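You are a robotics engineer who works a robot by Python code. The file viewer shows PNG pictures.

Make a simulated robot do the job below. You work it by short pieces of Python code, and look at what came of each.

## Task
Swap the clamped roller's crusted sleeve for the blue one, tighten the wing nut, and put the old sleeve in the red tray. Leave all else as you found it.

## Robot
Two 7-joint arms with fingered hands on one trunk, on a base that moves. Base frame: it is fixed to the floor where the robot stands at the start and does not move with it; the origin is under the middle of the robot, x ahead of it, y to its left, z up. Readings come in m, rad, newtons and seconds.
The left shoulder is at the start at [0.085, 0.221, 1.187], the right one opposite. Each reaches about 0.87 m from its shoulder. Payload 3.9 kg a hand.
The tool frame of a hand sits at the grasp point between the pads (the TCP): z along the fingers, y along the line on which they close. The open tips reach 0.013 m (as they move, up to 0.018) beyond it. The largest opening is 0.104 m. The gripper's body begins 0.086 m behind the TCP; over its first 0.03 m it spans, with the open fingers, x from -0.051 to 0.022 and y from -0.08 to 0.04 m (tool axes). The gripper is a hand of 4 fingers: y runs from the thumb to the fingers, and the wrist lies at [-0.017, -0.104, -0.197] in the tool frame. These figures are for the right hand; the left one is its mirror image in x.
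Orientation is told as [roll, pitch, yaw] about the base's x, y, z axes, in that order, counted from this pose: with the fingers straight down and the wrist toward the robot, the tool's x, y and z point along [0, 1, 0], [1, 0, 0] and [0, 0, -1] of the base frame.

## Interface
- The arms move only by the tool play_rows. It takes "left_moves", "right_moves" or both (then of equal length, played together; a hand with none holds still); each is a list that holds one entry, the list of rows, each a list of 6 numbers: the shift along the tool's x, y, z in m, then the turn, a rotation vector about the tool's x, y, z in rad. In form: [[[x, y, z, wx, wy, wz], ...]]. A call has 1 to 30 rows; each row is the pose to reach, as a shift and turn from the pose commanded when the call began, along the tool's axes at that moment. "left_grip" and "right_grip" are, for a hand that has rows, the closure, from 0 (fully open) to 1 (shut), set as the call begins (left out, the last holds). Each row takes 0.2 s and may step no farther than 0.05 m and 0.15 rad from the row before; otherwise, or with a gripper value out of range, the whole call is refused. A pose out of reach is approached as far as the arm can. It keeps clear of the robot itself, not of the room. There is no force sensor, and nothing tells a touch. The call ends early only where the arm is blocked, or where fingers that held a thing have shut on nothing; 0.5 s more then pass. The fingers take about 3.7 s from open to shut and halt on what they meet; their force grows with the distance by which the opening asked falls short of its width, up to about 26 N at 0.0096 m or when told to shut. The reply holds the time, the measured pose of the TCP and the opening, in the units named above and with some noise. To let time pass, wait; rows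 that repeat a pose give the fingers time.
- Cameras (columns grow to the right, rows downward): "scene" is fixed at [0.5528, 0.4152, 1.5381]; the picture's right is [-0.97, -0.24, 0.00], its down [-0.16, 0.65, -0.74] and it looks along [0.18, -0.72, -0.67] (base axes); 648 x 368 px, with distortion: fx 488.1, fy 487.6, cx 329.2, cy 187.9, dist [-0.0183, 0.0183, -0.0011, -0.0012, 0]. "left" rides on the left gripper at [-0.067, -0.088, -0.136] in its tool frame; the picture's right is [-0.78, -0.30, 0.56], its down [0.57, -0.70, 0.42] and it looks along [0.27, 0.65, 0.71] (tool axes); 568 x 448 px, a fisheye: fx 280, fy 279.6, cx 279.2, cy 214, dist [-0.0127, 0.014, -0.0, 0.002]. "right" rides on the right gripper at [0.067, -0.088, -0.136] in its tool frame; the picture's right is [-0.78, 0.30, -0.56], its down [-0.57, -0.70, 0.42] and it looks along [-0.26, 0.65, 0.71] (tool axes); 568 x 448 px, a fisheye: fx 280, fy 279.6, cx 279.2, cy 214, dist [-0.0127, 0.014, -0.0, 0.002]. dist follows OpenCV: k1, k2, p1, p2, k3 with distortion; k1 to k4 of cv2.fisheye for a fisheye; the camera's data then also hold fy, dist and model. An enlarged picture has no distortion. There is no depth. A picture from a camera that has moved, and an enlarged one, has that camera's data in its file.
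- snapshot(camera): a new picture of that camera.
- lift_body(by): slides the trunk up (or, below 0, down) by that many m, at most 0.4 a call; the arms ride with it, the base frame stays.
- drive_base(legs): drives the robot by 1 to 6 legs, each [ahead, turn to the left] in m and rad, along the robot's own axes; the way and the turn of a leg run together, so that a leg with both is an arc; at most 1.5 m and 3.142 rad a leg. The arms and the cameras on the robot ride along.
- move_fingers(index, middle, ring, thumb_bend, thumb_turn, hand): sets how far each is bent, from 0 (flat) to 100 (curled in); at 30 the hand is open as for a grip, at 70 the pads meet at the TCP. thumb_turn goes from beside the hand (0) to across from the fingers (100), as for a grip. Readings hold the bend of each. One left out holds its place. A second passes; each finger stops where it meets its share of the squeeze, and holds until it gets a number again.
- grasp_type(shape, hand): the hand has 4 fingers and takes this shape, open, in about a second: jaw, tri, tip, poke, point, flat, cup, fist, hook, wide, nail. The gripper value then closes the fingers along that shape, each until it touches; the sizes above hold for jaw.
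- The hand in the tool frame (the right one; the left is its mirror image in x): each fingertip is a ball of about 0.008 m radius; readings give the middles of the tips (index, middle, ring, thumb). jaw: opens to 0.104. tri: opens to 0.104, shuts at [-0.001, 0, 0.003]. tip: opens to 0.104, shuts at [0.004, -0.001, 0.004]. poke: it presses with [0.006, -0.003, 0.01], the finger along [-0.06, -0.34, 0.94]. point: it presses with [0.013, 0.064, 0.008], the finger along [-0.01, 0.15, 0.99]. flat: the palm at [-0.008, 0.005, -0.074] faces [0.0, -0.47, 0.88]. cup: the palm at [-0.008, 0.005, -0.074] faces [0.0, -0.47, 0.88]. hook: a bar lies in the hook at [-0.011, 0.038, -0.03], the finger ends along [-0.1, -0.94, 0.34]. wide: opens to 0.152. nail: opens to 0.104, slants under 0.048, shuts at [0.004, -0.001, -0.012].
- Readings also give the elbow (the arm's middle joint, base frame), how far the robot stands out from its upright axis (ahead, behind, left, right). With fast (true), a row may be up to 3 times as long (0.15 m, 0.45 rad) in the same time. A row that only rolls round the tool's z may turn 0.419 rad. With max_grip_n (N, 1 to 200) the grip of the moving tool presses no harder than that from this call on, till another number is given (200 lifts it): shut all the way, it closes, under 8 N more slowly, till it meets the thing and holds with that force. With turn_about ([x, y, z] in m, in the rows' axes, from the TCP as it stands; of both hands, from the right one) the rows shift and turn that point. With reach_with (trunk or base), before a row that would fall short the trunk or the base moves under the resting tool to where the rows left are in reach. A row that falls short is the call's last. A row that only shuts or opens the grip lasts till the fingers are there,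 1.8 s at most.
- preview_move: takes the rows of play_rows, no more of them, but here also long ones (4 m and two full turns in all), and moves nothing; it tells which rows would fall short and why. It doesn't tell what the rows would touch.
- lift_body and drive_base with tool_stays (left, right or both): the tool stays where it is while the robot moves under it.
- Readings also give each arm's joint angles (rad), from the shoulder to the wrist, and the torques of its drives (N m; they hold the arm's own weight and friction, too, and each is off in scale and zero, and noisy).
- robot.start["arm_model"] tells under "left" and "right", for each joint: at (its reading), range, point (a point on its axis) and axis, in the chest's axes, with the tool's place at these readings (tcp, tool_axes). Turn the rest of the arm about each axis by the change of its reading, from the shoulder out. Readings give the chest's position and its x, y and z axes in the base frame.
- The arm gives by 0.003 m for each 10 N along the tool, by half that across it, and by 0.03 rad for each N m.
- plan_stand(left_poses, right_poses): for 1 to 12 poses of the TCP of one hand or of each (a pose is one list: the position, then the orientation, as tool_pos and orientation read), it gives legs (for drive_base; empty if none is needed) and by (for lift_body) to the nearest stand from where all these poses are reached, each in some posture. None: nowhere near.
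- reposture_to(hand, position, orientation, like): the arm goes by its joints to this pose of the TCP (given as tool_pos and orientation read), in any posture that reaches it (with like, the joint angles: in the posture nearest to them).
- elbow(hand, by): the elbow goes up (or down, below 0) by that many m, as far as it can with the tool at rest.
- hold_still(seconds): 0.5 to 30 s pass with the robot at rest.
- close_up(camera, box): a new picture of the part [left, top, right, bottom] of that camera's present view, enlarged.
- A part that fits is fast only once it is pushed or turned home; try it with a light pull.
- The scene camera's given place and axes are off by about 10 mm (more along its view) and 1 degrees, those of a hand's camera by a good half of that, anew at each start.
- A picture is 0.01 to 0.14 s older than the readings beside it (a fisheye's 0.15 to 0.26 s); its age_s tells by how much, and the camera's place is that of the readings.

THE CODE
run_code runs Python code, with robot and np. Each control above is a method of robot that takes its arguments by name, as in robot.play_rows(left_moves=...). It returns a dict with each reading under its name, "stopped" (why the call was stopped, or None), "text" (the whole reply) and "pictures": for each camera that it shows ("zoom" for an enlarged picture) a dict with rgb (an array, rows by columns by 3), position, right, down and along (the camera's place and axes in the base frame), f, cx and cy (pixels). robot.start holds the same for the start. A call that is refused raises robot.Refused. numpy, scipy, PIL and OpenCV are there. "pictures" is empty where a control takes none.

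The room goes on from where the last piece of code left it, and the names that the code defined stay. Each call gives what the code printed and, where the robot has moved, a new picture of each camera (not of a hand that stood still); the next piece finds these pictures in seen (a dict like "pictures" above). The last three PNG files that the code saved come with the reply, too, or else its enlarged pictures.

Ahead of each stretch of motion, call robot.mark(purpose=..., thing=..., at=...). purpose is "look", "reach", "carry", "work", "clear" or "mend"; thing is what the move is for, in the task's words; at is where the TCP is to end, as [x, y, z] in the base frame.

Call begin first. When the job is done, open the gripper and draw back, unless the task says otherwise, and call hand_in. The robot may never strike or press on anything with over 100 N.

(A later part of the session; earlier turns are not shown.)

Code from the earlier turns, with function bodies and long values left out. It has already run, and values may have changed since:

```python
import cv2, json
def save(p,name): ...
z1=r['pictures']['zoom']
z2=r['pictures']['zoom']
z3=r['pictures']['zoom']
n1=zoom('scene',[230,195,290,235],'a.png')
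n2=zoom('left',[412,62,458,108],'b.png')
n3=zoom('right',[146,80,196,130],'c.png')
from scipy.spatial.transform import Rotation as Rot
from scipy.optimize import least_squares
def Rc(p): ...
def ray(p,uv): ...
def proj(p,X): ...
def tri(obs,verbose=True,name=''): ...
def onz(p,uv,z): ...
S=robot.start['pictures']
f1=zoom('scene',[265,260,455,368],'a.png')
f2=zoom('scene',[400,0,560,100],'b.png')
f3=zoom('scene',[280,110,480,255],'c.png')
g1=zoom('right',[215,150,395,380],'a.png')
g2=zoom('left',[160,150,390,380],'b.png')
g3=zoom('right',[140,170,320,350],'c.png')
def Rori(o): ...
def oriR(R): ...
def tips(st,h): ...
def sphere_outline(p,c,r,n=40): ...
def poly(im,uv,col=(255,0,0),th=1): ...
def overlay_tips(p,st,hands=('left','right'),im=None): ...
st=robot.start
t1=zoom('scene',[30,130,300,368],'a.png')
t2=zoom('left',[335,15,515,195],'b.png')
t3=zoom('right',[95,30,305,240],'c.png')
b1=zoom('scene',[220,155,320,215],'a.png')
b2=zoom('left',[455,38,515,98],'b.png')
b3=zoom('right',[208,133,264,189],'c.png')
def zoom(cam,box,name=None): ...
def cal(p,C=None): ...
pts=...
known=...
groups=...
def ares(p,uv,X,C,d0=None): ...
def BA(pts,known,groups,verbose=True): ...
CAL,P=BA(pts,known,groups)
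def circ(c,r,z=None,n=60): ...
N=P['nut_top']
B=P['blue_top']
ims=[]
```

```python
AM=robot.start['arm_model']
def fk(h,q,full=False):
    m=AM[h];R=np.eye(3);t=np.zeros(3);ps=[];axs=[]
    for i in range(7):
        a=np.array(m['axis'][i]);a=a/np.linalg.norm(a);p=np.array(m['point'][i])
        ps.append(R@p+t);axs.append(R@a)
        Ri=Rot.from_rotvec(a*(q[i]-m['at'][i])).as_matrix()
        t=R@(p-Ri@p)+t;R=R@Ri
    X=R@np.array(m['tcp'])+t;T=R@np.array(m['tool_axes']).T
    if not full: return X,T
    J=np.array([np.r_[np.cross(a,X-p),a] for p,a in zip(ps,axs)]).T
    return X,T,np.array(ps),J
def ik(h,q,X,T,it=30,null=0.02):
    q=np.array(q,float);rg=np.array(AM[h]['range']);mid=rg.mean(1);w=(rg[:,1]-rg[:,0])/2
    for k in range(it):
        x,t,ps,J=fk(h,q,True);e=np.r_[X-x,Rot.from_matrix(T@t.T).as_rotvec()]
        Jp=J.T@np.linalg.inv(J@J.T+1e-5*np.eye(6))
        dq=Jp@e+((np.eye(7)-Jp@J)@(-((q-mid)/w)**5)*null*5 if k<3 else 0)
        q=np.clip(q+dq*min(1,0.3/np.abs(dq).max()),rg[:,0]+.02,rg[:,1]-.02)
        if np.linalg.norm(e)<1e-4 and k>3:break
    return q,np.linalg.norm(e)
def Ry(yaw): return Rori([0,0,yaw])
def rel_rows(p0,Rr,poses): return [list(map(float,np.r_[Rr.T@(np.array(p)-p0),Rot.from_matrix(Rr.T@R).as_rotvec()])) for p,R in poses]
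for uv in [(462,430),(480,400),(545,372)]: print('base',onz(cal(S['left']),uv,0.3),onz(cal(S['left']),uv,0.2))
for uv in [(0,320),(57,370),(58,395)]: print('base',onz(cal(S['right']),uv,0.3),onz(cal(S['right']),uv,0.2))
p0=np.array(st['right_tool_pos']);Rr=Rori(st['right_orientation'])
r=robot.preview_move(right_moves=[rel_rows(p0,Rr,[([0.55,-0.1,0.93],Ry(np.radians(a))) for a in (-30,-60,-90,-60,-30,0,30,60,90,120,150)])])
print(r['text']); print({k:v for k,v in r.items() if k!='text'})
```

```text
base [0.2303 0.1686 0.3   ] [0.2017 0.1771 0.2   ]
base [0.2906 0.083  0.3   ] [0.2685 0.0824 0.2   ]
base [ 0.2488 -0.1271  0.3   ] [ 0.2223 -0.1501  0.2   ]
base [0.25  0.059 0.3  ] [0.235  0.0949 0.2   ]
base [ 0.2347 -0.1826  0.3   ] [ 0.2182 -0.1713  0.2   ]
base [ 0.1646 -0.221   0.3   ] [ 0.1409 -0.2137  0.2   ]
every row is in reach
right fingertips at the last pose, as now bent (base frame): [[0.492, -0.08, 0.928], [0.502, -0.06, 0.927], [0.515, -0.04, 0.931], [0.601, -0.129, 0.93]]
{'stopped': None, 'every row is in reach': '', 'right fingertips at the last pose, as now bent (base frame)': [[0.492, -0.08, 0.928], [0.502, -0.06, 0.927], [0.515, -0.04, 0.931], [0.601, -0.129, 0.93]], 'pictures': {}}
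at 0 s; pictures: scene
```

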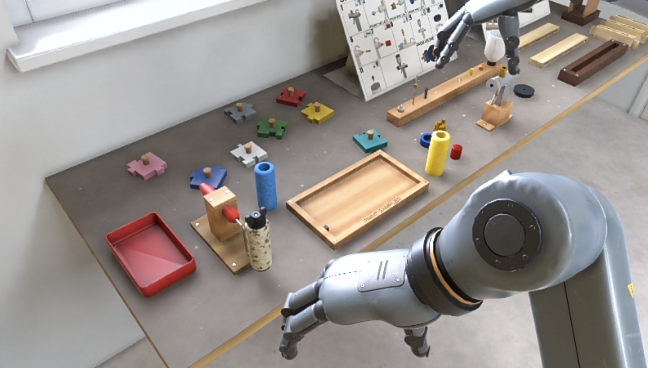

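```python
def prev(h,poses,st=st):
    p0=np.array(st[h+'_tool_pos']);Rr=Rori(st[h+'_orientation'])
    try: return robot.preview_move(**{h+'_moves':[rel_rows(p0,Rr,poses)]})['text'].split('\n')[0][:330]
    except robot.Refused as e: return 'REF '+str(e)
for pos in ([0.5,-0.1,0.93],[0.5,-0.1,0.85],[0.55,-0.1,0.93],[0.45,-0.1,0.85],[0.5,-0.2,0.88],[0.5,0.0,0.88]):
    print(pos)
    print('  +',prev('right',[(pos,Ry(np.radians(a))) for a in range(0,300,10)]))
    print('  -',prev('right',[(pos,Ry(np.radians(-a))) for a in range(0,300,10)]))
```

```text
[0.5, -0.1, 0.93]
  + right hand would fall short: row 19, 20, 21, 22, 23, 24, 25, 26, 27 (row 19: joint 6, 7 at its end (1 is at the shoulder); short by 0.001 m and 1.606 rad; another posture of the arm reaches the last pose; with reach_with the robot looks for a place from which the rows are in reach)
  - right hand would fall short: row 11, 12, 13, 14, 15, 16, 17, 18, 19, 20 (row 11: joint 6, 7 at its end (1 is at the shoulder); short by 0.002 m and 0.209 rad; another posture of the arm reaches the last pose; with reach_with the robot looks for a place from which the rows are in reach)
[0.5, -0.1, 0.85]
  + right hand would fall short: row 19, 20, 21, 22, 23, 24, 25, 26, 27, 28 (row 19: joint 6, 7 at its end (1 is at the shoulder); short by 0.001 m and 1.553 rad; another posture of the arm reaches the last pose; with reach_with the robot looks for a place from which the rows are in reach)
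  - right hand would fall short: row 11, 12, 13, 14, 15, 16, 17, 18, 19, 20 (row 11: joint 6, 7 at its end (1 is at the shoulder); short by 0.001 m and 0.175 rad; another posture of the arm reaches the last pose; with reach_with the robot looks for a place from which the rows are in reach)
[0.55, -0.1, 0.93]
  + right hand would fall short: row 19, 20, 21, 22, 23 (row 19: joint 3, 5, 7 at its end (1 is at the shoulder); short by 0.002 m and 0.716 rad; another posture of the arm reaches the last pose; with reach_with the robot looks for a place from which the rows are in reach)
  - right hand would fall short: row 12, 13, 14, 16, 17, 18, 19, 20 (row 12: joint 6, 7 at its end (1 is at the shoulder); short by 0.002 m and 0.192 rad; another posture of the arm reaches the last pose; with reach_with the robot looks for a place from which the rows are in reach)
[0.45, -0.1, 0.85]
  + right hand would fall short: row 19, 20, 21, 22, 23, 24, 25, 26, 27, 28, 29, 30 (row 19: the arm would meet the robot's body; short by 0.0 m and 2.059 rad; another posture of the arm reaches the last pose; with reach_with the robot looks for a place from which the rows are in reach)
  - right hand would fall short: row 8, 9, 10, 11, 12, 13, 14, 15, 16, 17, 18, 19, 20 (row 8: the arm would meet the robot's body; short by 0.0 m and 0.14 rad; another posture of the arm reaches the last pose; with reach_with the robot looks for a place from which the rows are in reach)
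[0.5, -0.2, 0.88]
  + right hand would fall short: row 19, 20, 21, 22, 23, 24, 25, 26, 27 (row 19: joint 6, 7 at its end (1 is at the shoulder); short by 0.002 m and 1.396 rad; another posture of the arm reaches the last pose; with reach_with the robot looks for a place from which the rows are in reach)
  - right hand would fall short: row 12, 13, 14, 15, 16, 17, 18, 19, 20 (row 12: joint 6, 7 at its end (1 is at the shoulder); short by 0.002 m and 0.175 rad; another posture of the arm reaches the last pose; with reach_with the robot looks for a place from which the rows are in reach)
[0.5, 0.0, 0.88]
  + right hand would fall short: row 19, 20, 21, 22, 23, 24, 25, 26, 27, 28, 29 (row 19: joint 6, 7 at its end (1 is at the shoulder); short by 0.001 m and 1.658 rad; another posture of the arm reaches the last pose; with reach_with the robot looks for a place from which the rows are in reach)
  - right hand would fall short: row 10, 11, 12, 13, 14, 15, 16, 17, 18, 19, 20 (row 10: joint 6, 7 at its end (1 is at the shoulder); short by 0.002 m and 0.087 rad; another posture of the arm reaches the last pose; with reach_with the robot looks for a place from which the rows are in reach)
at 0 s; pictures: scene
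```

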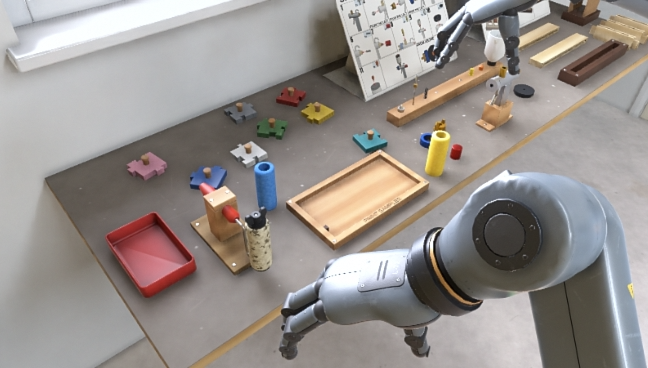

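```python
L=cal(S['left'])
for uv in [(290,173),(272,235),(250,360)]: print('wall floor',onz(L,uv,0))
for uv in [(198,357),(371,432)]: print('table',onz(L,uv,0.75))
print('leg',onz(L,(387,368),0))
print('wall r',[onz(cal(S['right']),uv,0) for uv in [(10,104),(100,96)]])
def stand(l,t):
    return (np.array([l*np.sin(t)/t,l*(1-np.cos(t))/t,0]) if abs(t)>1e-6 else np.array([l,0,0])),t
def rel(s,p,yaw):
    return Rot.from_euler('z',-s[1]).apply(np.array(p)-s[0]),Ry(np.radians(yaw)-s[1])
for l,t in [(0.3,0),(0.33,0),(0.31,-0.08),(0.31,-0.15)]:
    s=stand(l,t);print('stand',s,rel(s,N,0)[0])
    n=[N[0],N[1],0.93]
    print(' R',prev('right',[rel(s,n,a) for a in list(range(-33,148,15))+list(range(132,-34,-15))]))
    for y in(-35,-55,-75):
        print(' L',y,prev('left',[rel(s,p,y) for p in ([N[0],N[1],1.0],[N[0],N[1],0.885],[N[0],N[1],1.04],[1.03,-0.10,1.04],[1.03,-0.10,0.85],[1.03,-0.10,0.98],[B[0],B[1],0.98],[B[0],B[1],0.85],[B[0],B[1],1.04],[N[0],N[1],1.04],[N[0],N[1],0.885])]))
```

```text
wall floor [1.8464 0.3687 0.    ]
wall floor [1.5045 0.6437 0.    ]
wall floor [0.8658 1.0319 0.    ]
table [0.7034 0.622  0.75  ]
table [0.4205 0.268  0.75  ]
leg [0.5439 0.3665 0.    ]
wall r [array([1.028 , 1.0112, 0.    ]), array([1.4809, 0.6387, 0.    ])]
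stand (array([0.3, 0. , 0. ]), 0) [ 0.5118 -0.1281  0.9328]
 R every row is in reach
 L -35 every row is in reach
 L -55 left hand would fall short: row 5 (row 5: the arm is stretched; short by 0.024 m and 0.0 rad; another posture of the arm reaches the last pose; with reach_with the robot looks for a place from which the rows are in reach)
 L -75 left hand would fall short: row 4, 5, 6, 7, 8 (row 4: the arm is stretched; short by 0.022 m and 0.0 rad; another posture of the arm reaches the last pose; with reach_with the robot looks for a place from which the rows are in reach)
stand (array([0.33, 0.  , 0.  ]), 0) [ 0.4818 -0.1281  0.9328]
 R every row is in reach
 L -35 every row is in reach
 L -55 every row is in reach
 L -75 left hand would fall short: row 5 (row 5: the arm is stretched; short by 0.03 m and 0.0 rad; another posture of the arm reaches the last pose; with reach_with the robot looks for a place from which the rows are in reach)
stand (array([ 0.3097, -0.0124,  0.    ]), -0.08) [ 0.5098 -0.0752  0.9328]
 R every row is in reach
 L -35 every row is in reach
 L -55 every row is in reach
 L -75 left hand would fall short: row 5 (row 5: the arm is stretched; short by 0.012 m and 0.0 rad; another posture of the arm reaches the last pose; with reach_with the robot looks for a place from which the rows are in reach)
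stand (array([ 0.3088, -0.0232,  0.    ]), -0.15) [ 0.513  -0.0286  0.9328]
 R every row is in reach
 L -35 every row is in reach
 L -55 every row is in reach
 L -75 every row is in reach
at 0 s; pictures: scene
```

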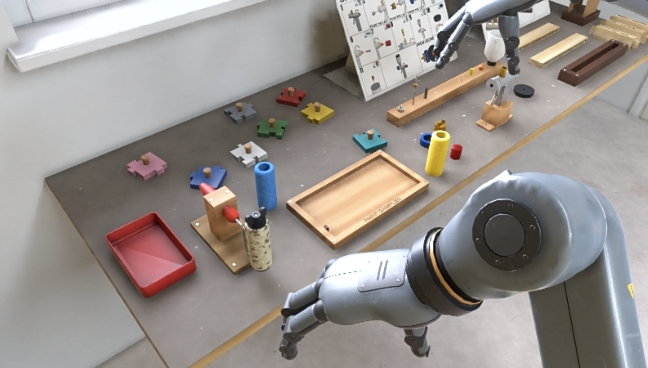

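```python
im=cv2.resize(S['left']['rgb'][250:448,100:568],None,fx=2.6,fy=2.6,interpolation=cv2.INTER_CUBIC);save(im,'a.png')
# floor maps
def ortho(p,z,xr=(-0.4,1.2),yr=(-0.7,1.0),s=400):
    xs=np.linspace(xr[1],xr[0],int((xr[1]-xr[0])*s));ys=np.linspace(yr[1],yr[0],int((yr[1]-yr[0])*s))
    X,Y=np.meshgrid(xs,ys,indexing='ij');uv=proj(p,np.c_[X.ravel(),Y.ravel(),np.full(X.size,z)]).reshape(*X.shape,2).astype(np.float32)
    im=cv2.remap(p['rgb'],uv[...,0],uv[...,1],cv2.INTER_LINEAR)
    for x in np.arange(-0.4,1.21,0.2): cv2.line(im,(0,int((xr[1]-x)*s)),(im.shape[1],int((xr[1]-x)*s)),(255,0,0) if abs(x)<1e-6 else (90,90,255),1)
    for y in np.arange(-0.6,1.01,0.2): cv2.line(im,(int((yr[1]-y)*s),0),(int((yr[1]-y)*s),im.shape[0]),(255,0,0) if abs(y)<1e-6 else (90,90,255),1)
    return im
save(np.hstack([ortho(cal(S['left']),0.28),ortho(cal(S['right']),0.28)]),'b.png')
save(np.hstack([ortho(cal(S['left']),0.0),ortho(cal(S['right']),0.0)]),'c.png')
```

```text
at 0 s; pictures: a.png, b.png, c.png
```

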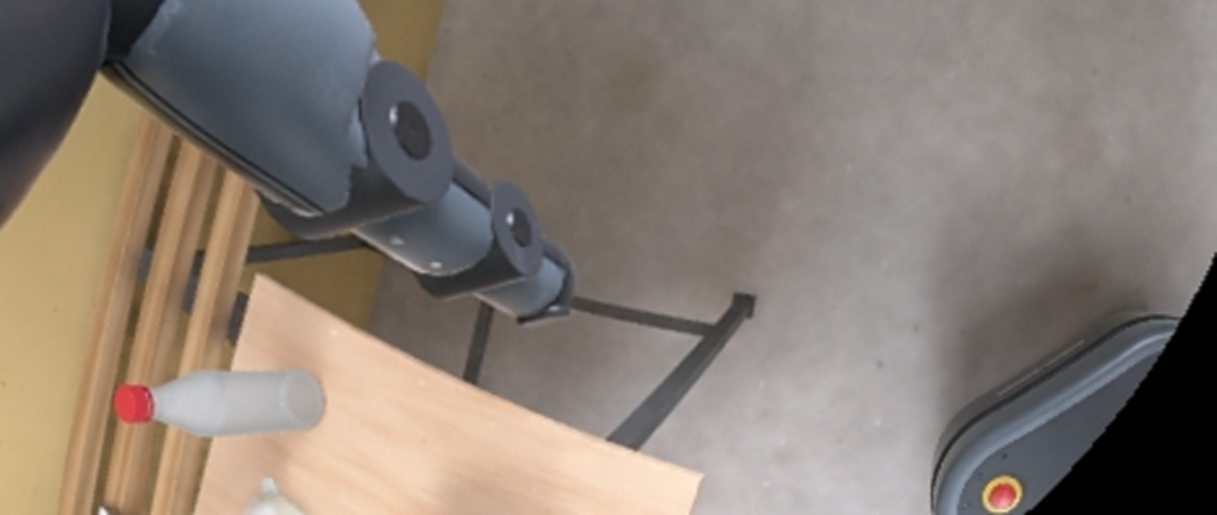

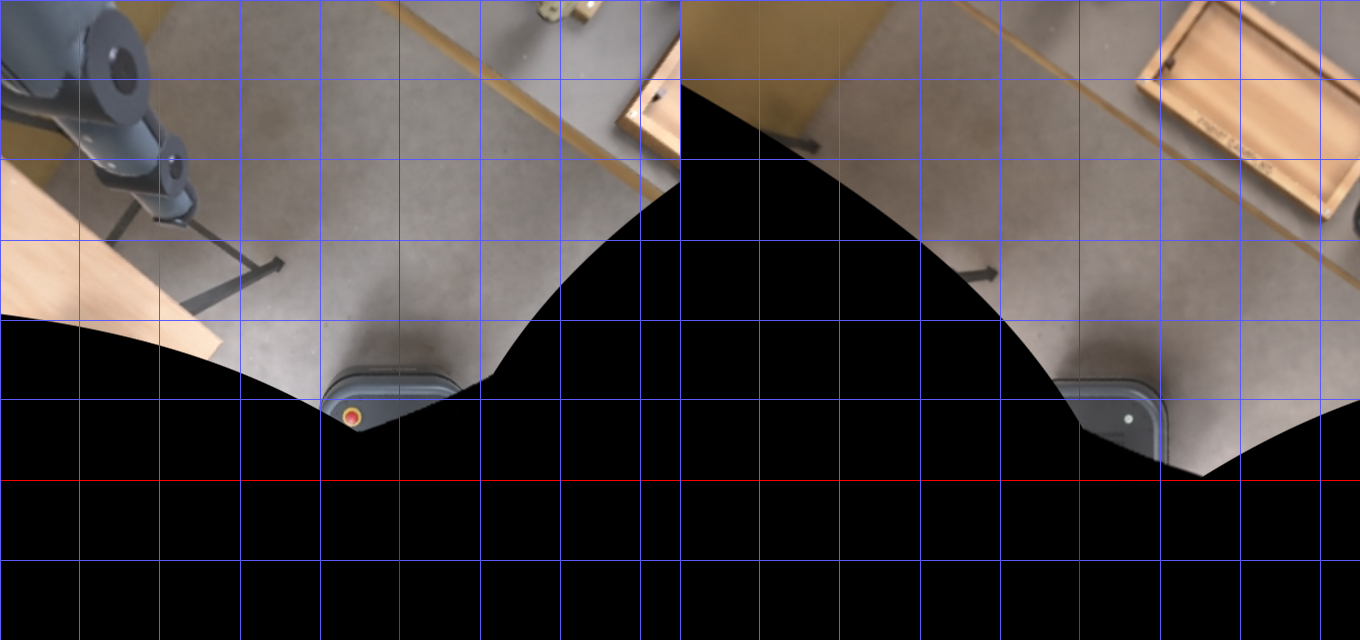

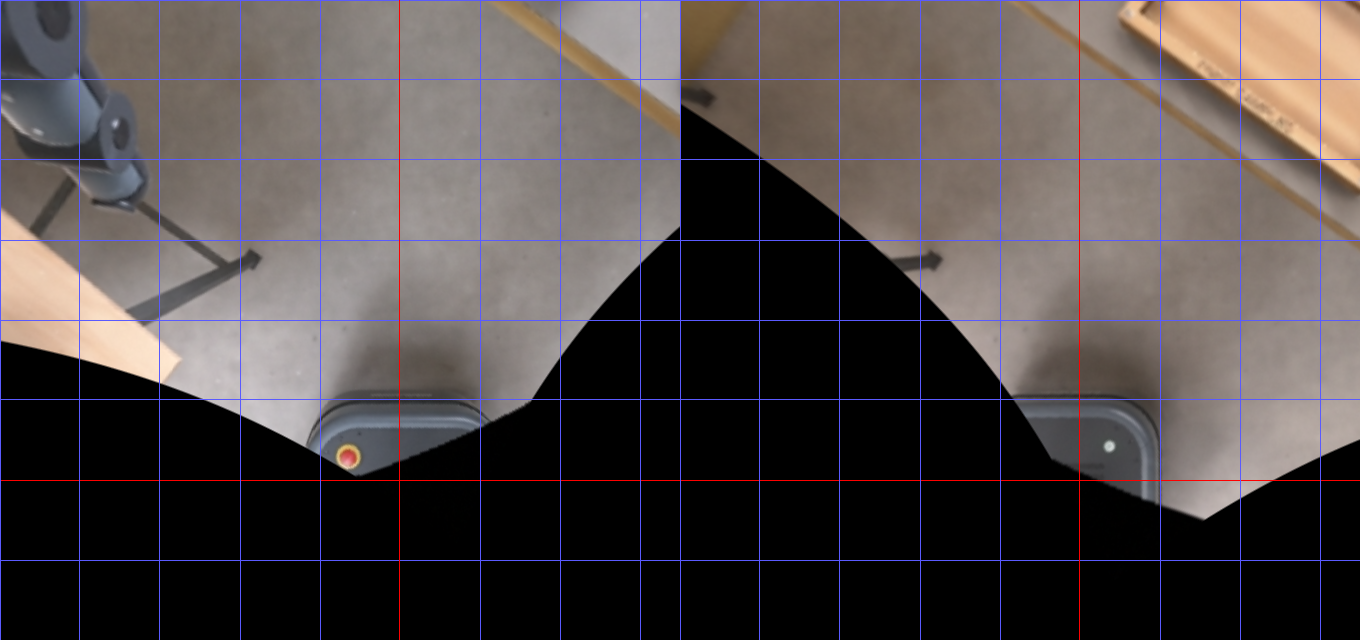

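```python
robot.mark(purpose='reach',thing='wing nut',at=[0.772,-0.42,1.145])
r=robot.drive_base(legs=[[0.32,-0.10]]);print(r['text']);st=r
```

```text
clock: 2.7
left_tool_pos: [0.9146, 0.0742, 1.1075]
left_orientation: [-0.001, 0.001, -0.108]
left_gripper_width: 0.1034
left_shape: jaw
left_bend: [30.0, 30.0, 30.0, 30.0, 98.0]
left_fingertips: [[-0.0123, 0.0599, 0.0032], [0.0112, 0.0603, 0.0042], [0.0347, 0.0607, -0.0006], [0.0001, -0.0598, 0.0009]]
left_joint angles: [0.843, 0.665, -0.368, 2.044, 0.668, -1.908, 0.813]
left_joint torques: [16.3, 4.54, 8.62, 2.76, -1.02, 0.74, 0.13]
left_elbow: [0.6593, 0.3072, 1.0585]
right_tool_pos: [0.7627, -0.4266, 1.1464]
right_orientation: [0.001, -0.001, -0.111]
right_gripper_width: 0.1037
right_shape: jaw
right_bend: [30.0, 30.0, 30.0, 30.0, 98.0]
right_fingertips: [[0.0121, 0.0591, 0.0028], [-0.0108, 0.0595, 0.0034], [-0.0356, 0.0599, -0.0006], [0.0007, -0.0597, 0.0009]]
right_joint angles: [0.038, 1.548, 0.426, 2.236, 1.438, -1.443, 0.67]
right_joint torques: [8.53, 12.28, 7.43, -1.02, -1.18, 0.65, -0.1]
right_elbow: [0.3594, -0.5362, 1.1874]
trunk travel left (down, up): [-0.633, 0.307]
robot x, y, heading: [0.3168, -0.0185, -0.114]
stands out: [0.662, 0.238, 0.434, 0.58]
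chest position: [0.3148, -0.0178, 1.18]
chest axes: [[0.994, -0.1094, 0.0006], [0.1094, 0.994, 0.0001], [-0.0006, 0.0, 1.0]]
at 3 s; pictures: scene, right, left
```

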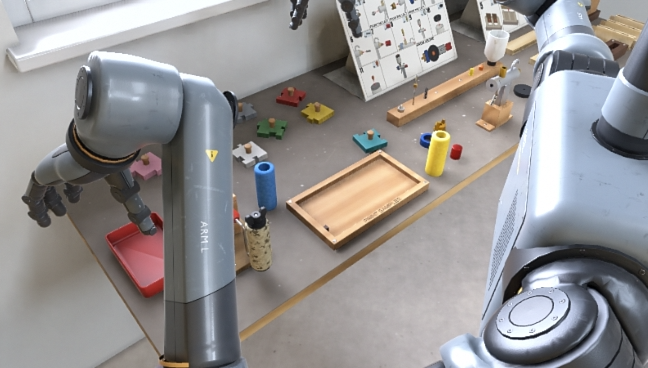

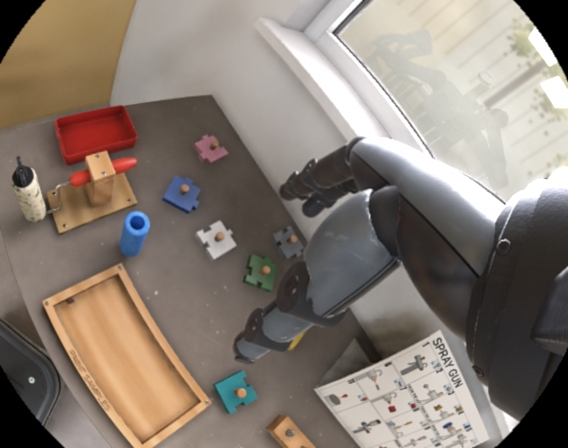

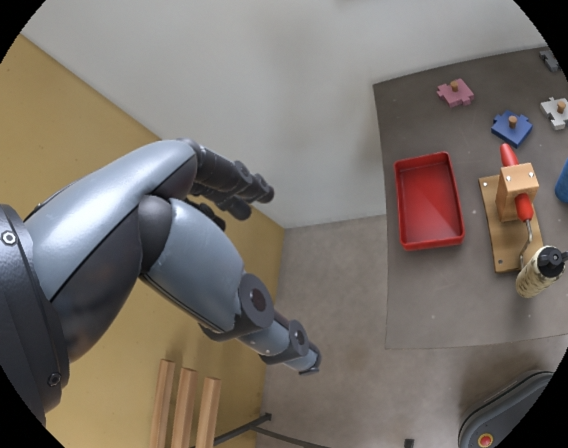

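```python
def cal(p,C=None):
    c=(C or CAL)[p['cam']]; R=Rc(p); Rm=p.get('Rm',R); q=dict(p)
    q['position']=np.array(p['position'])+Rm@c[:3]; R2=Rot.from_rotvec(Rm@c[3:]).as_matrix()@R
    q['right'],q['down'],q['along']=R2.T; return q
def ares(p,uv,X,C,d0=None):
    c=C[p['cam']];Rm=p['Rm'] if 'Rm' in p else Rc(p)
    o=np.array(p['position'])+Rm@c[:3]
    d=ray(p,uv)[1] if d0 is None else d0
    w=Rm@c[3:];wd=np.cross(w,d);d=d+wd+0.5*np.cross(w,wd)
    v=X-o;L=np.linalg.norm(v);return np.cross(d,v/L),L
def look(cam,X,size,name=None,W=600,up=(0,0,1)):
    s=robot.snapshot(camera=cam)['pictures'][cam];s['cam']=cam
    X=np.array(X,float);q=cal(s);L=np.linalg.norm(X-q['position'])
    a=Rc(s)@Rc(q).T@(X-q['position']);a/=np.linalg.norm(a)
    rt=np.cross(a,up);rt/=np.linalg.norm(rt);dn=np.cross(a,rt)
    v=dict(position=np.array(s['position']),right=rt,down=dn,along=a,f=W*L/size,cx=(W-1)/2,cy=(W-1)/2,cam=cam)
    U,V=np.meshgrid(np.arange(W),np.arange(W));D=(U.ravel()[:,None]-v['cx'])/v['f']*rt+(V.ravel()[:,None]-v['cy'])/v['f']*dn+a
    uv=proj(s,v['position']+D[::37]);H_,W_=s['rgb'].shape[:2]
    box=[max(0,uv[:,0].min()),max(0,uv[:,1].min()),min(W_,uv[:,0].max()),min(H_,uv[:,1].max())]
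    z=zoom(cam,box);v['position']=np.array(z['position']);v['Rm']=Rc(z)
    m=proj(z,v['position']+D).reshape(W,W,2).astype(np.float32)
    m0=proj(s,s['position']+D).reshape(W,W,2).astype(np.float32)
    im=cv2.remap(s['rgb'],m0[...,0],m0[...,1],cv2.INTER_CUBIC)
    im2=cv2.remap(z['rgb'],m[...,0],m[...,1],cv2.INTER_CUBIC)
    ok=(m[...,0]>1)&(m[...,1]>1)&(m[...,0]<z['rgb'].shape[1]-2)&(m[...,1]<z['rgb'].shape[0]-2)
    im[ok]=im2[ok];v['rgb']=im
    if name: save(v,name)
    return v
def marks(p,P,im=None,names=None):
    im=p['rgb'].copy() if im is None else im;q=cal(p);out={}
    for k,X in P.items():
        if names and k not in names: continue
        uv=proj(q,X)[0]
        if 0<uv[0]<im.shape[1] and 0<uv[1]<im.shape[0]:
            cv2.circle(im,(int(uv[0]*16),int(uv[1]*16)),24,(255,0,0),-1,cv2.LINE_AA,4);out[k]=uv.round(1).tolist()
    print(out);return im
vl=look('left',[0.9,-0.2,0.83],0.36,W=800);vr=look('right',[0.87,-0.23,0.84],0.36,W=800);vr2=look('right',[0.68,-0.4,0.78],0.42,W=800)
save(marks(vl,P),'a.png');save(marks(vr,P),'b.png');save(marks(vr2,P),'c.png')
for i in range(4):
    s=robot.snapshot(camera='right');print(s['pictures']['right']['position'],s['pictures']['right']['along'],s.keys())
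```

```text
{'nut_top': [582.0, 509.8], 'blk1': [325.5, 338.6], 'blk2': [399.8, 298.6], 'base_nearR': [528.8, 529.0], 'base_farR': [366.8, 323.3], 'base_nearL': [404.8, 608.6], 'base_farL': [249.7, 387.9], 'frame_far': [631.2, 313.6], 'blue_top': [558.8, 172.8], 'wingL': [547.2, 528.9], 'wingR': [624.1, 475.2], 'blueknob': [289.7, 139.5], 'pinkknob': [43.8, 59.2], 'whiteknob': [450.1, 35.8], 'speck1': [664.2, 228.6], 'speck2': [405.5, 195.0], 'speck3': [244.1, 491.7], 'speck4': [544.1, 398.3]}
{'nut_top': [88.0, 277.2], 'blk1': [389.1, 215.0], 'blk2': [420.1, 277.9], 'base_nearR': [273.2, 474.8], 'base_farR': [529.0, 378.2], 'base_nearL': [228.7, 359.9], 'base_farL': [472.6, 272.3], 'frame_far': [490.4, 633.7], 'frame_near': [180.7, 765.0], 'blue_top': [563.3, 460.6], 'wingL': [70.5, 235.6], 'wingR': [97.2, 302.8], 'blueknob': [758.8, 319.4], 'speck1': [635.9, 743.7], 'speck2': [712.8, 459.1], 'speck3': [380.4, 269.9], 'speck4': [423.7, 540.4]}
{'frame_far': [133.5, 558.9], 'frame_near': [362.9, 737.7], 'frame_nearR': [687.4, 300.4], 'speck1': [159.2, 408.0], 'speck4': [84.1, 655.4]}
[ 0.6816 -0.3495  1.2835] [ 0.6169 -0.334  -0.7126] dict_keys(['stopped', 'text', 'taken', 'pictures'])
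[ 0.6816 -0.3495  1.2835] [ 0.6169 -0.334  -0.7126] dict_keys(['stopped', 'text', 'taken', 'pictures'])
[ 0.6816 -0.3495  1.2835] [ 0.6169 -0.334  -0.7126] dict_keys(['stopped', 'text', 'taken', 'pictures'])
[ 0.6816 -0.3495  1.2835] [ 0.6169 -0.334  -0.7126] dict_keys(['stopped', 'text', 'taken', 'pictures'])
at 3 s; pictures: a.png, b.png, c.png
```

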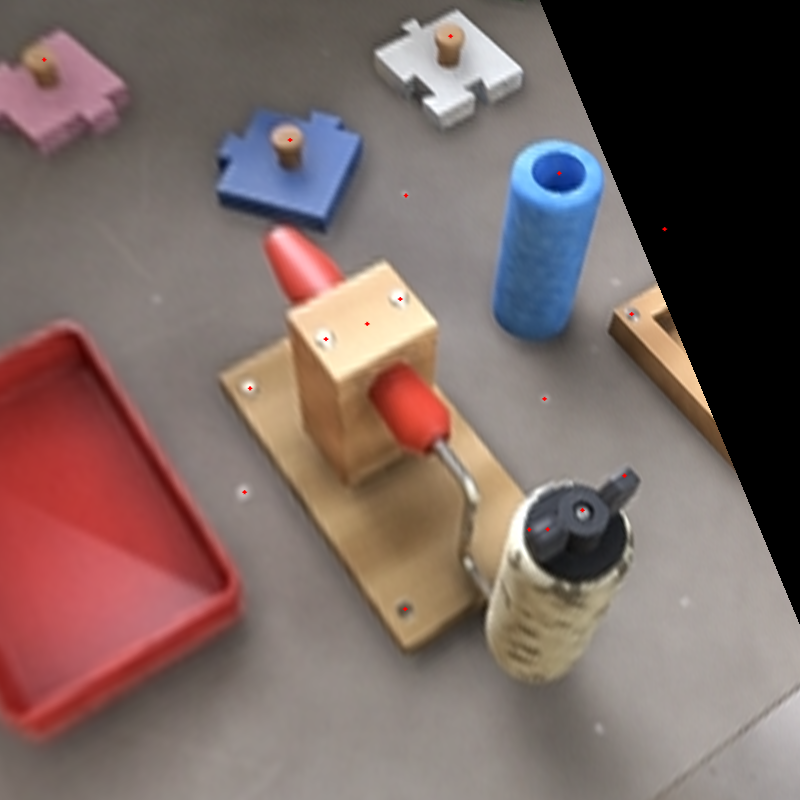

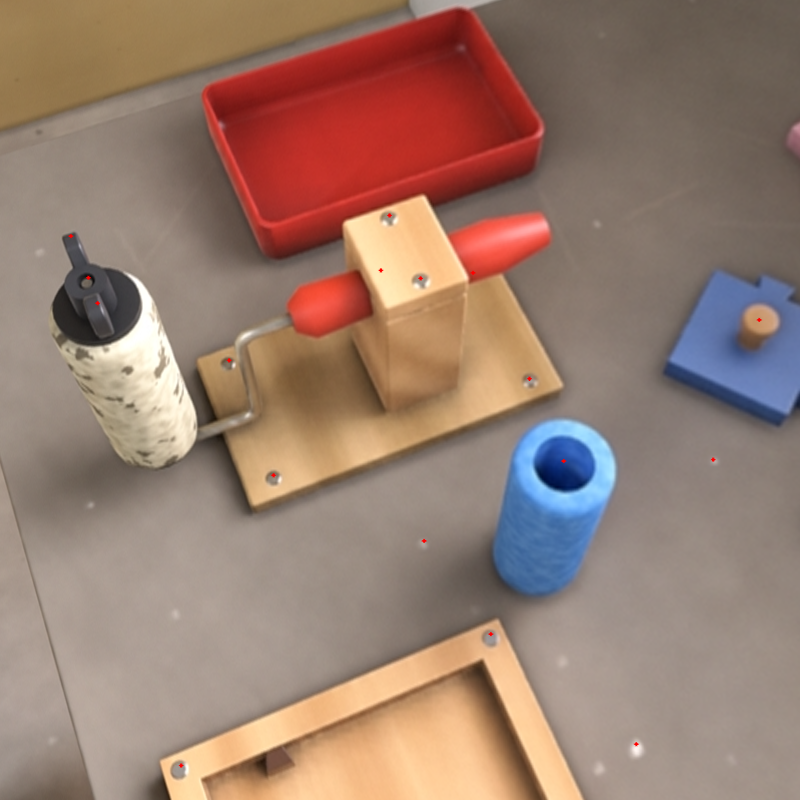

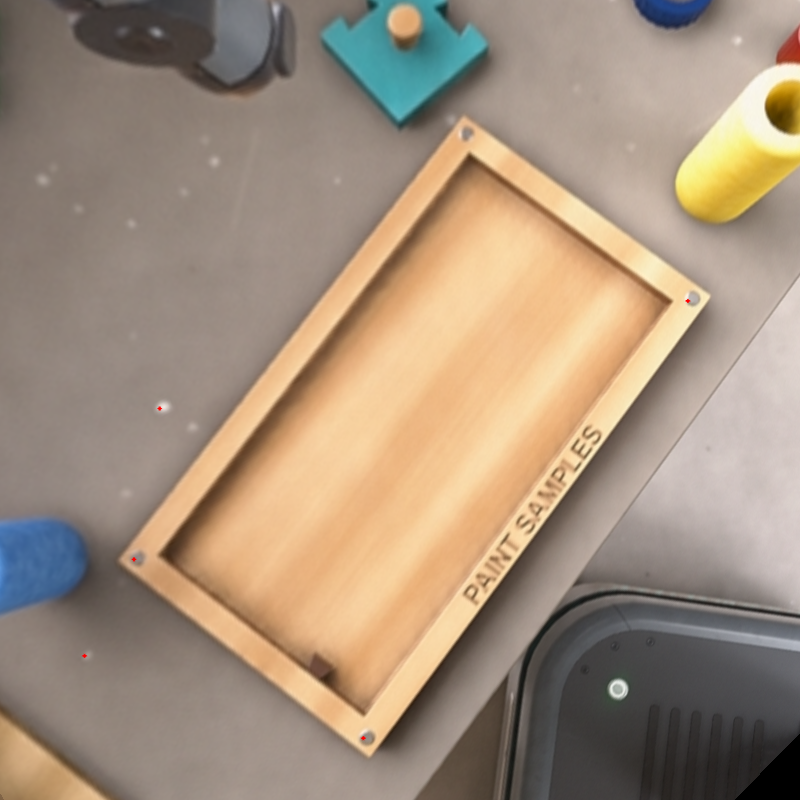

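```python
def add(p,d):
    for k,uv in d.items(): pts.setdefault(k,[]).append((p,uv))
add(vl,{'nut_top':(583,510.5),'blk1':(325,339),'blk2':(399,298.5),'base_nearL':(404,609),'base_farL':(248.5,387),'frame_far':(632,314),'blue_top':(559,172),'blueknob':(288,139),'pinkknob':(40,60),'whiteknob':(449,36),'speck3':(244,492),'speck4':(544,398)})
add(vr,{'nut_top':(86.5,280),'blk1':(388.5,218),'blk2':(420,281),'base_nearR':(273,478),'base_farR':(529.5,381),'base_nearL':(228.5,363),'frame_far':(490,637),'frame_near':(179,769),'blue_top':(564,463.5),'blueknob':(760,321),'speck1':(636,748),'speck2':(714,461),'speck4':(424,543)})
add(vr2,{'frame_nearR':(692,298),'frame_farR':(466,133)});add(f3,{'frame_farR':(323,106)})
groups[3].append('frame_farR')
CAL,P=BA(pts,known,groups)
N=P['nut_top'];B=P['blue_top']
n=[N[0],N[1],0.93]
print(prev('right',[(n,Ry(np.radians(a))) for a in list(range(-35,190,10))],st))
print(prev('right',[(n,Ry(np.radians(a))) for a in list(range(-35,-150,-10))],st))
vl2=look('left',N,0.07,'a.png');vr3=look('right',N,0.07,'b.png')
```

```text
scene [-0.0084 -0.0049  0.0043 -0.0094  0.0147 -0.0105] [0.0016 0.0021 0.0017 0.0026 0.0019 0.0018]
left [ 0.0013  0.0002  0.0022 -0.0058  0.0016 -0.0078] [0.0008 0.0006 0.0011 0.0013 0.0025 0.0017]
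right [ 0.0008  0.0058 -0.0008  0.0043 -0.0044  0.0105] [0.0008 0.0009 0.0011 0.0016 0.002  0.0019]
nut_top [ 0.8114 -0.1285  0.9333] [0.0009 0.0008 0.0011] [0.2, 0.3, 0.6, 0.4, 0.2]
blk1 [ 0.928  -0.1891  0.8815] [0.0009 0.0008 0.0013] [0.3, 0.2, 0.2, 0.2, 0.3]
blk2 [ 0.9067 -0.2184  0.8815] [0.0009 0.0008 0.0013] [0.1, 0.0, 0.1, 0.2, 0.3]
base_nearR [ 0.8278 -0.1826  0.78  ] [0.0011 0.001  0.0014] [0.2, 0.5, 0.2]
base_farR [ 0.9415 -0.2641  0.78  ] [0.0012 0.001  0.0014] [0.2, 0.3, 0.3]
base_nearL [ 0.8692 -0.1257  0.7799] [0.001  0.001  0.0014] [0.3, 0.3, 0.3, 0.2]
base_farL [ 0.9835 -0.2068  0.7799] [0.0012 0.0011 0.0015] [0.2, 0.4, 0.2]
frame_far [ 0.8123 -0.3134  0.7881] [0.001  0.0009 0.0014] [0.7, 0.2, 0.2, 0.1, 0.2]
frame_near [ 0.6925 -0.2284  0.7882] [0.001  0.0009 0.0014] [0.4, 0.2, 0.7, 0.1]
frame_nearR [ 0.5305 -0.4547  0.7881] [0.0013 0.0011 0.0014] [2.4, 1.3, 0.5]
blue_top [ 0.8641 -0.3111  0.878 ] [0.0009 0.0008 0.0014] [0.4, 0.2, 0.2, 0.3, 0.1]
wingL [ 0.8204 -0.1155  0.9399] [0.0013 0.0009 0.0014] [1.3, 0.4, 0.6]
wingR [ 0.8026 -0.1423  0.9387] [0.0011 0.0009 0.0013] [0.3, 0.1, 0.1]
blueknob [ 1.0222 -0.3511  0.8004] [0.0012 0.001  0.0017] [1.2, 0.6, 0.9, 0.4, 0.2]
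pinkknob [ 1.1837 -0.358   0.8001] [0.0017 0.0013 0.0017] [1.3, 0.8, 0.7, 1.2]
whiteknob [ 0.9652 -0.4621  0.8002] [0.0012 0.0017 0.0017] [1.1, 0.3, 0.2]
speck1 [ 0.8086 -0.3926  0.7668] [0.001  0.001  0.0016] [0.3, 0.3, 0.5, 0.4]
speck2 [ 0.9565 -0.3639  0.7667] [0.0012 0.001  0.0016] [0.2, 0.1, 0.3, 0.2]
speck3 [ 0.9655 -0.1578  0.7667] [0.0012 0.001  0.0016] [0.2, 0.1, 0.1]
speck4 [ 0.8417 -0.2611  0.7668] [0.001  0.0009 0.0015] [0.3, 0.4, 0.1, 0.0]
cornerN [0.8814 0.1039 0.7666] [0.0017 0.0013 0.0016] [0.8, 1.1]
cornerF [ 1.3981 -0.2637  0.7667] [0.0026 0.0014 0.0016] [0.3, 0.0, 0.2]
redcap [ 0.4652 -0.5833  0.8042] [0.0013 0.0033 0.0045] [2.6, 0.6]
bluering [ 0.5377 -0.6309  0.7807] [0.0025 0.006  0.0084] [4.3, 0.8]
frame_farR [ 0.6495 -0.5403  0.788 ] [0.0011 0.0014 0.0015] [0.2, 1.1]
[0.2, 0.2, 1.3, 0.9, 0.7, 0.6, 0.5, 0.5, 1.0, 0.1, 1.7]
right hand would fall short: row 22, 23 (row 22: joint 6, 7 at its end (1 is at the shoulder); short by 0.002 m and 1.606 rad; another posture of the arm reaches the last pose; with reach_with the robot looks for a place from which the rows are in reach)
right hand would fall short: row 8, 9, 10, 11, 12 (row 8: joint 6, 7 at its end (1 is at the shoulder); short by 0.002 m and 0.209 rad; another posture of the arm reaches the last pose; with reach_with the robot looks for a place from which the rows are in reach)
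at 3 s; pictures: scene, a.png, b.png
```

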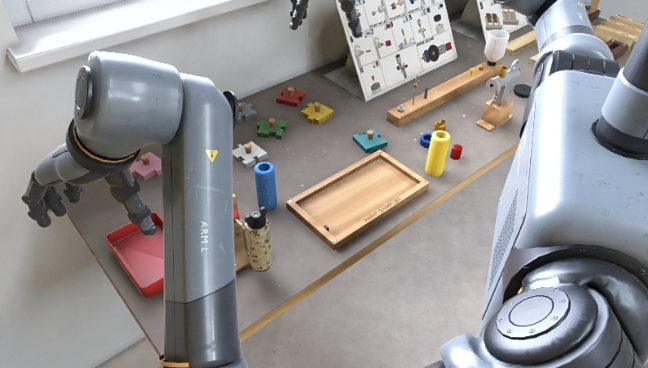

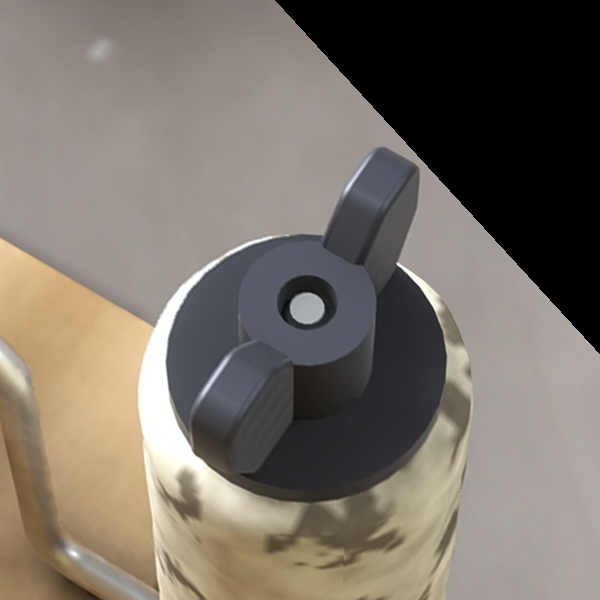

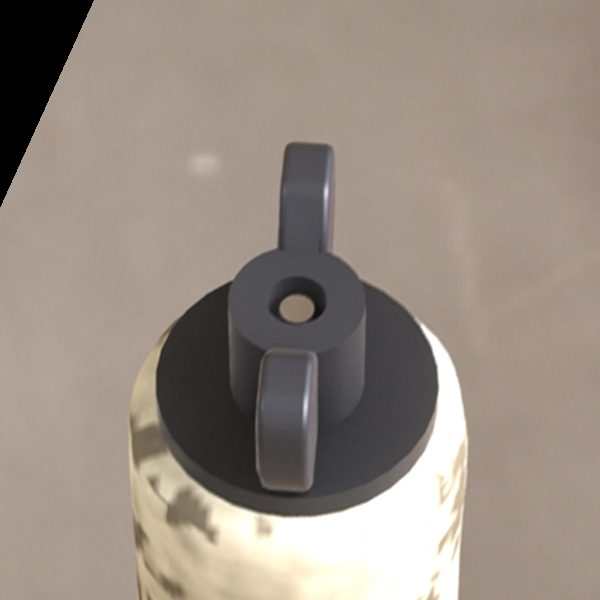

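```python
add(vl2,{'nut_top':(307,301)});add(vr3,{'nut_top':(297,300)})
a=onz(cal(vr3),(310,156),0.940)-onz(cal(vr3),(287,388),0.940);print(a,np.degrees(np.arctan2(a[1],a[0])))
a=onz(cal(vl2),(383,178),0.940)-onz(cal(vl2),(228,393),0.940);print(a,np.degrees(np.arctan2(-a[1],-a[0])))
CMD={h:[np.array(st[h+'_tool_pos']),Ry(-0.1095)] for h in('left','right')}
LOG=[]
def show(r,hs=('right',)):
    print('t',r['clock'],'stopped',r['stopped'],'chest',r['chest position'])
    for l in r['text'].split('\n'):
        if not any(l.startswith(k) for k in('clock','left_','right_','trunk tr','robot x','stands','chest')): print('  !',l)
    for h in hs:
        print(h,r[h+'_tool_pos'],np.degrees(r[h+'_orientation']).round(1),'w',r[h+'_gripper_width'],'err mm',(1000*(np.array(r[h+'_tool_pos'])-CMD[h][0])).round(1),'deg',np.degrees(Rot.from_matrix(Rori(r[h+'_orientation'])@CMD[h][1].T).as_rotvec()).round(2))
        print('  bend',r[h+'_bend'],'tips',r[h+'_fingertips']);print('  q',r[h+'_joint angles'],'tau',r[h+'_joint torques'],'elbow',r[h+'_elbow'])
def play(left=None,right=None,quiet=False,**kw):
    global st
    H={h:list(p) for h,p in(('left',left),('right',right)) if p is not None};n=max(len(p) for p in H.values())
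    for h in H:
        H[h]=H[h]+[H[h][-1]]*(n-len(H[h]));kw[h+'_moves']=[rel_rows(CMD[h][0],CMD[h][1],H[h])]
    r=robot.play_rows(**kw);st=r
    for h in H: CMD[h]=[np.array(H[h][-1][0],float),H[h][-1][1]]
    LOG.append((r,{h:(CMD[h][0].copy(),CMD[h][1].copy()) for h in CMD}))
    if not quiet or r['stopped']: show(r,list(H))
    return r
def ease(n):
    t=np.arange(1,n+1)/n;return 0.35*t+0.65*(3*t*t-2*t**3)
def bez(ctrl,s):
    c=[np.array(x,float) for x in ctrl]
    while len(c)>1: c=[(1-s)*a+s*b for a,b in zip(c[:-1],c[1:])]
    return c[0]
def path(h,to,R,n,via=(),frm=None):
    p0,Ra=frm if frm is not None else CMD[h];w=Rot.from_matrix(R@Ra.T).as_rotvec()
    return [(bez([p0,*via,to],s),Rot.from_rotvec(w*s).as_matrix()@Ra) for s in ease(n)]
def pv(h,poses):
    return robot.preview_move(**{h+'_moves':[rel_rows(CMD[h][0],CMD[h][1],poses)]})['text']
D=np.radians
Y0=-34
hov=[N[0],N[1],0.972]
pp=path('right',hov,Ry(D(Y0)),13,via=[[N[0],N[1]-0.02,1.06]])
t=pv('right',pp);print(t)
if t.startswith('every'):
    robot.mark(purpose='reach',thing='wing nut',at=[float(N[0]),float(N[1]),0.934])
    r=robot.grasp_type(shape='tri',hand='right');show(r)
    play(right=pp,right_grip=0.55)
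```

```text
[0.0196 0.0274 0.    ] 54.43089562063089
[-0.0193 -0.0262  0.    ] 53.64702563655107
every row is in reach
right fingertips at the last pose, as now bent (base frame): [[0.868, -0.15, 0.968], [0.856, -0.17, 0.967], [0.843, -0.19, 0.971], [0.763, -0.094, 0.97]]
t 3.6 stopped None chest [0.3164, -0.0177, 1.1802]
right [0.7642, -0.4254, 1.1456] [ 0.1 -0.1 -6.4] w 0.1039 err mm [ 1.5  1.2 -0.8] deg [ 0.05 -0.06 -0.09]
  bend [30.0, 30.0, 92.0, 30.0, 98.0] tips [[0.0121, 0.0591, 0.0028], [-0.0108, 0.0595, 0.0034], [-0.0301, -0.0067, -0.0496], [0.0007, -0.0597, 0.0009]]
  q [0.038, 1.548, 0.426, 2.236, 1.438, -1.443, 0.672] tau [8.72, 12.14, 7.39, -0.81, -1.12, 0.67, -0.16] elbow [0.3594, -0.5362, 1.1874]
t 6.9 stopped None chest [0.3163, -0.0175, 1.1798]
  ! right joints allow a turn about the tool's z of: [0.873, -4.887]
right [0.8129, -0.1274, 0.9698] [ -0.2   0.1 -33.9] w 0.0459 err mm [ 1.5  1.1 -2.2] deg [-0.08  0.19  0.14]
  bend [52.0, 52.0, 95.0, 53.0, 100.0] tips [[0.01, 0.0321, 0.0041], [-0.0111, 0.0309, 0.0041], [-0.0297, -0.0075, -0.0531], [-0.0001, -0.0312, 0.0031]]
  q [1.232, 0.862, -1.288, 2.234, 0.82, -1.833, 2.028] tau [14.74, 5.0, 8.07, 1.65, -1.31, -0.15, -0.11] elbow [0.612, -0.4191, 1.1568]
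at 7 s; pictures: scene, right
```

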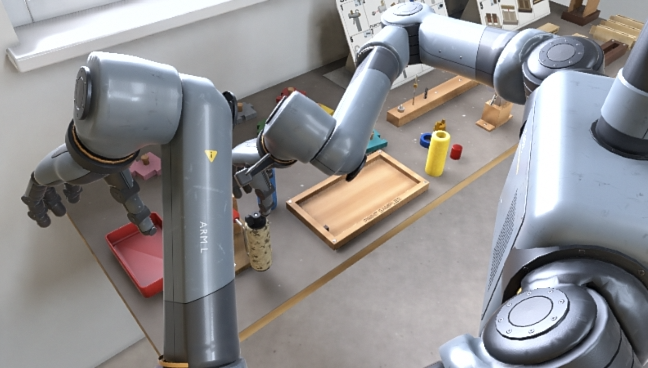

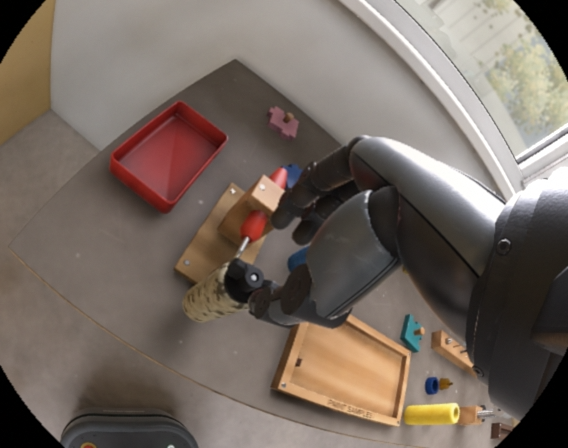

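```python
def nutmodel(p,c,ang,im=None,col=(0,255,0),R=np.eye(3)):
    im=p['rgb'].copy() if im is None else im;q=cal(p);c=np.array(c,float);o=np.zeros(3)
    T=lambda X:proj(q,X@R.T+c)
    poly(im,T(circ(o,0.008)),col);poly(im,T(circ(o,0.0035)),col);poly(im,T(circ(o,0.017,-0.016)),col)
    u=np.array([np.cos(ang),np.sin(ang),0]);v=np.array([-u[1],u[0],0])
    prof=np.array([(7,0),(14,6.5),(18.5,6.5),(21.5,3),(21.5,-7),(16,-16),(7,-16)])/1000
    for s in(1,-1):
        for t in(1,-1): poly(im,T(s*prof[:,:1]*u+t*0.003*v+prof[:,1:]*np.array([0,0,1])),col)
    return im
V=[look(c,N+[0,0,0.015],0.12) for c in('scene','left','right')]
save(np.hstack([overlay_tips(cal(v),st,['right'],nutmodel(v,N,D(54.5))) for v in V]),'a.png')
vr4=look('right',[0.87,-0.2,0.8],0.4,W=800);save(marks(vr4,P),'b.png')
```

```text
{'nut_top': [455.6, 405.5], 'blk1': [264.4, 257.3], 'blk2': [343.4, 230.9], 'base_nearR': [458.1, 481.1], 'base_farR': [345.7, 291.1], 'base_nearL': [326.4, 538.8], 'base_farL': [230.7, 332.0], 'frame_far': [585.2, 304.3], 'frame_near': [763.5, 518.5], 'blue_top': [518.9, 145.5], 'wingL': [405.2, 414.7], 'wingR': [506.8, 371.2], 'blueknob': [306.1, 138.6], 'pinkknob': [122.4, 67.3], 'whiteknob': [458.8, 74.4], 'speck1': [628.0, 245.3], 'speck2': [403.8, 199.0], 'speck3': [209.5, 421.3], 'speck4': [495.6, 372.4]}
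at 7 s; pictures: a.png, b.png
```

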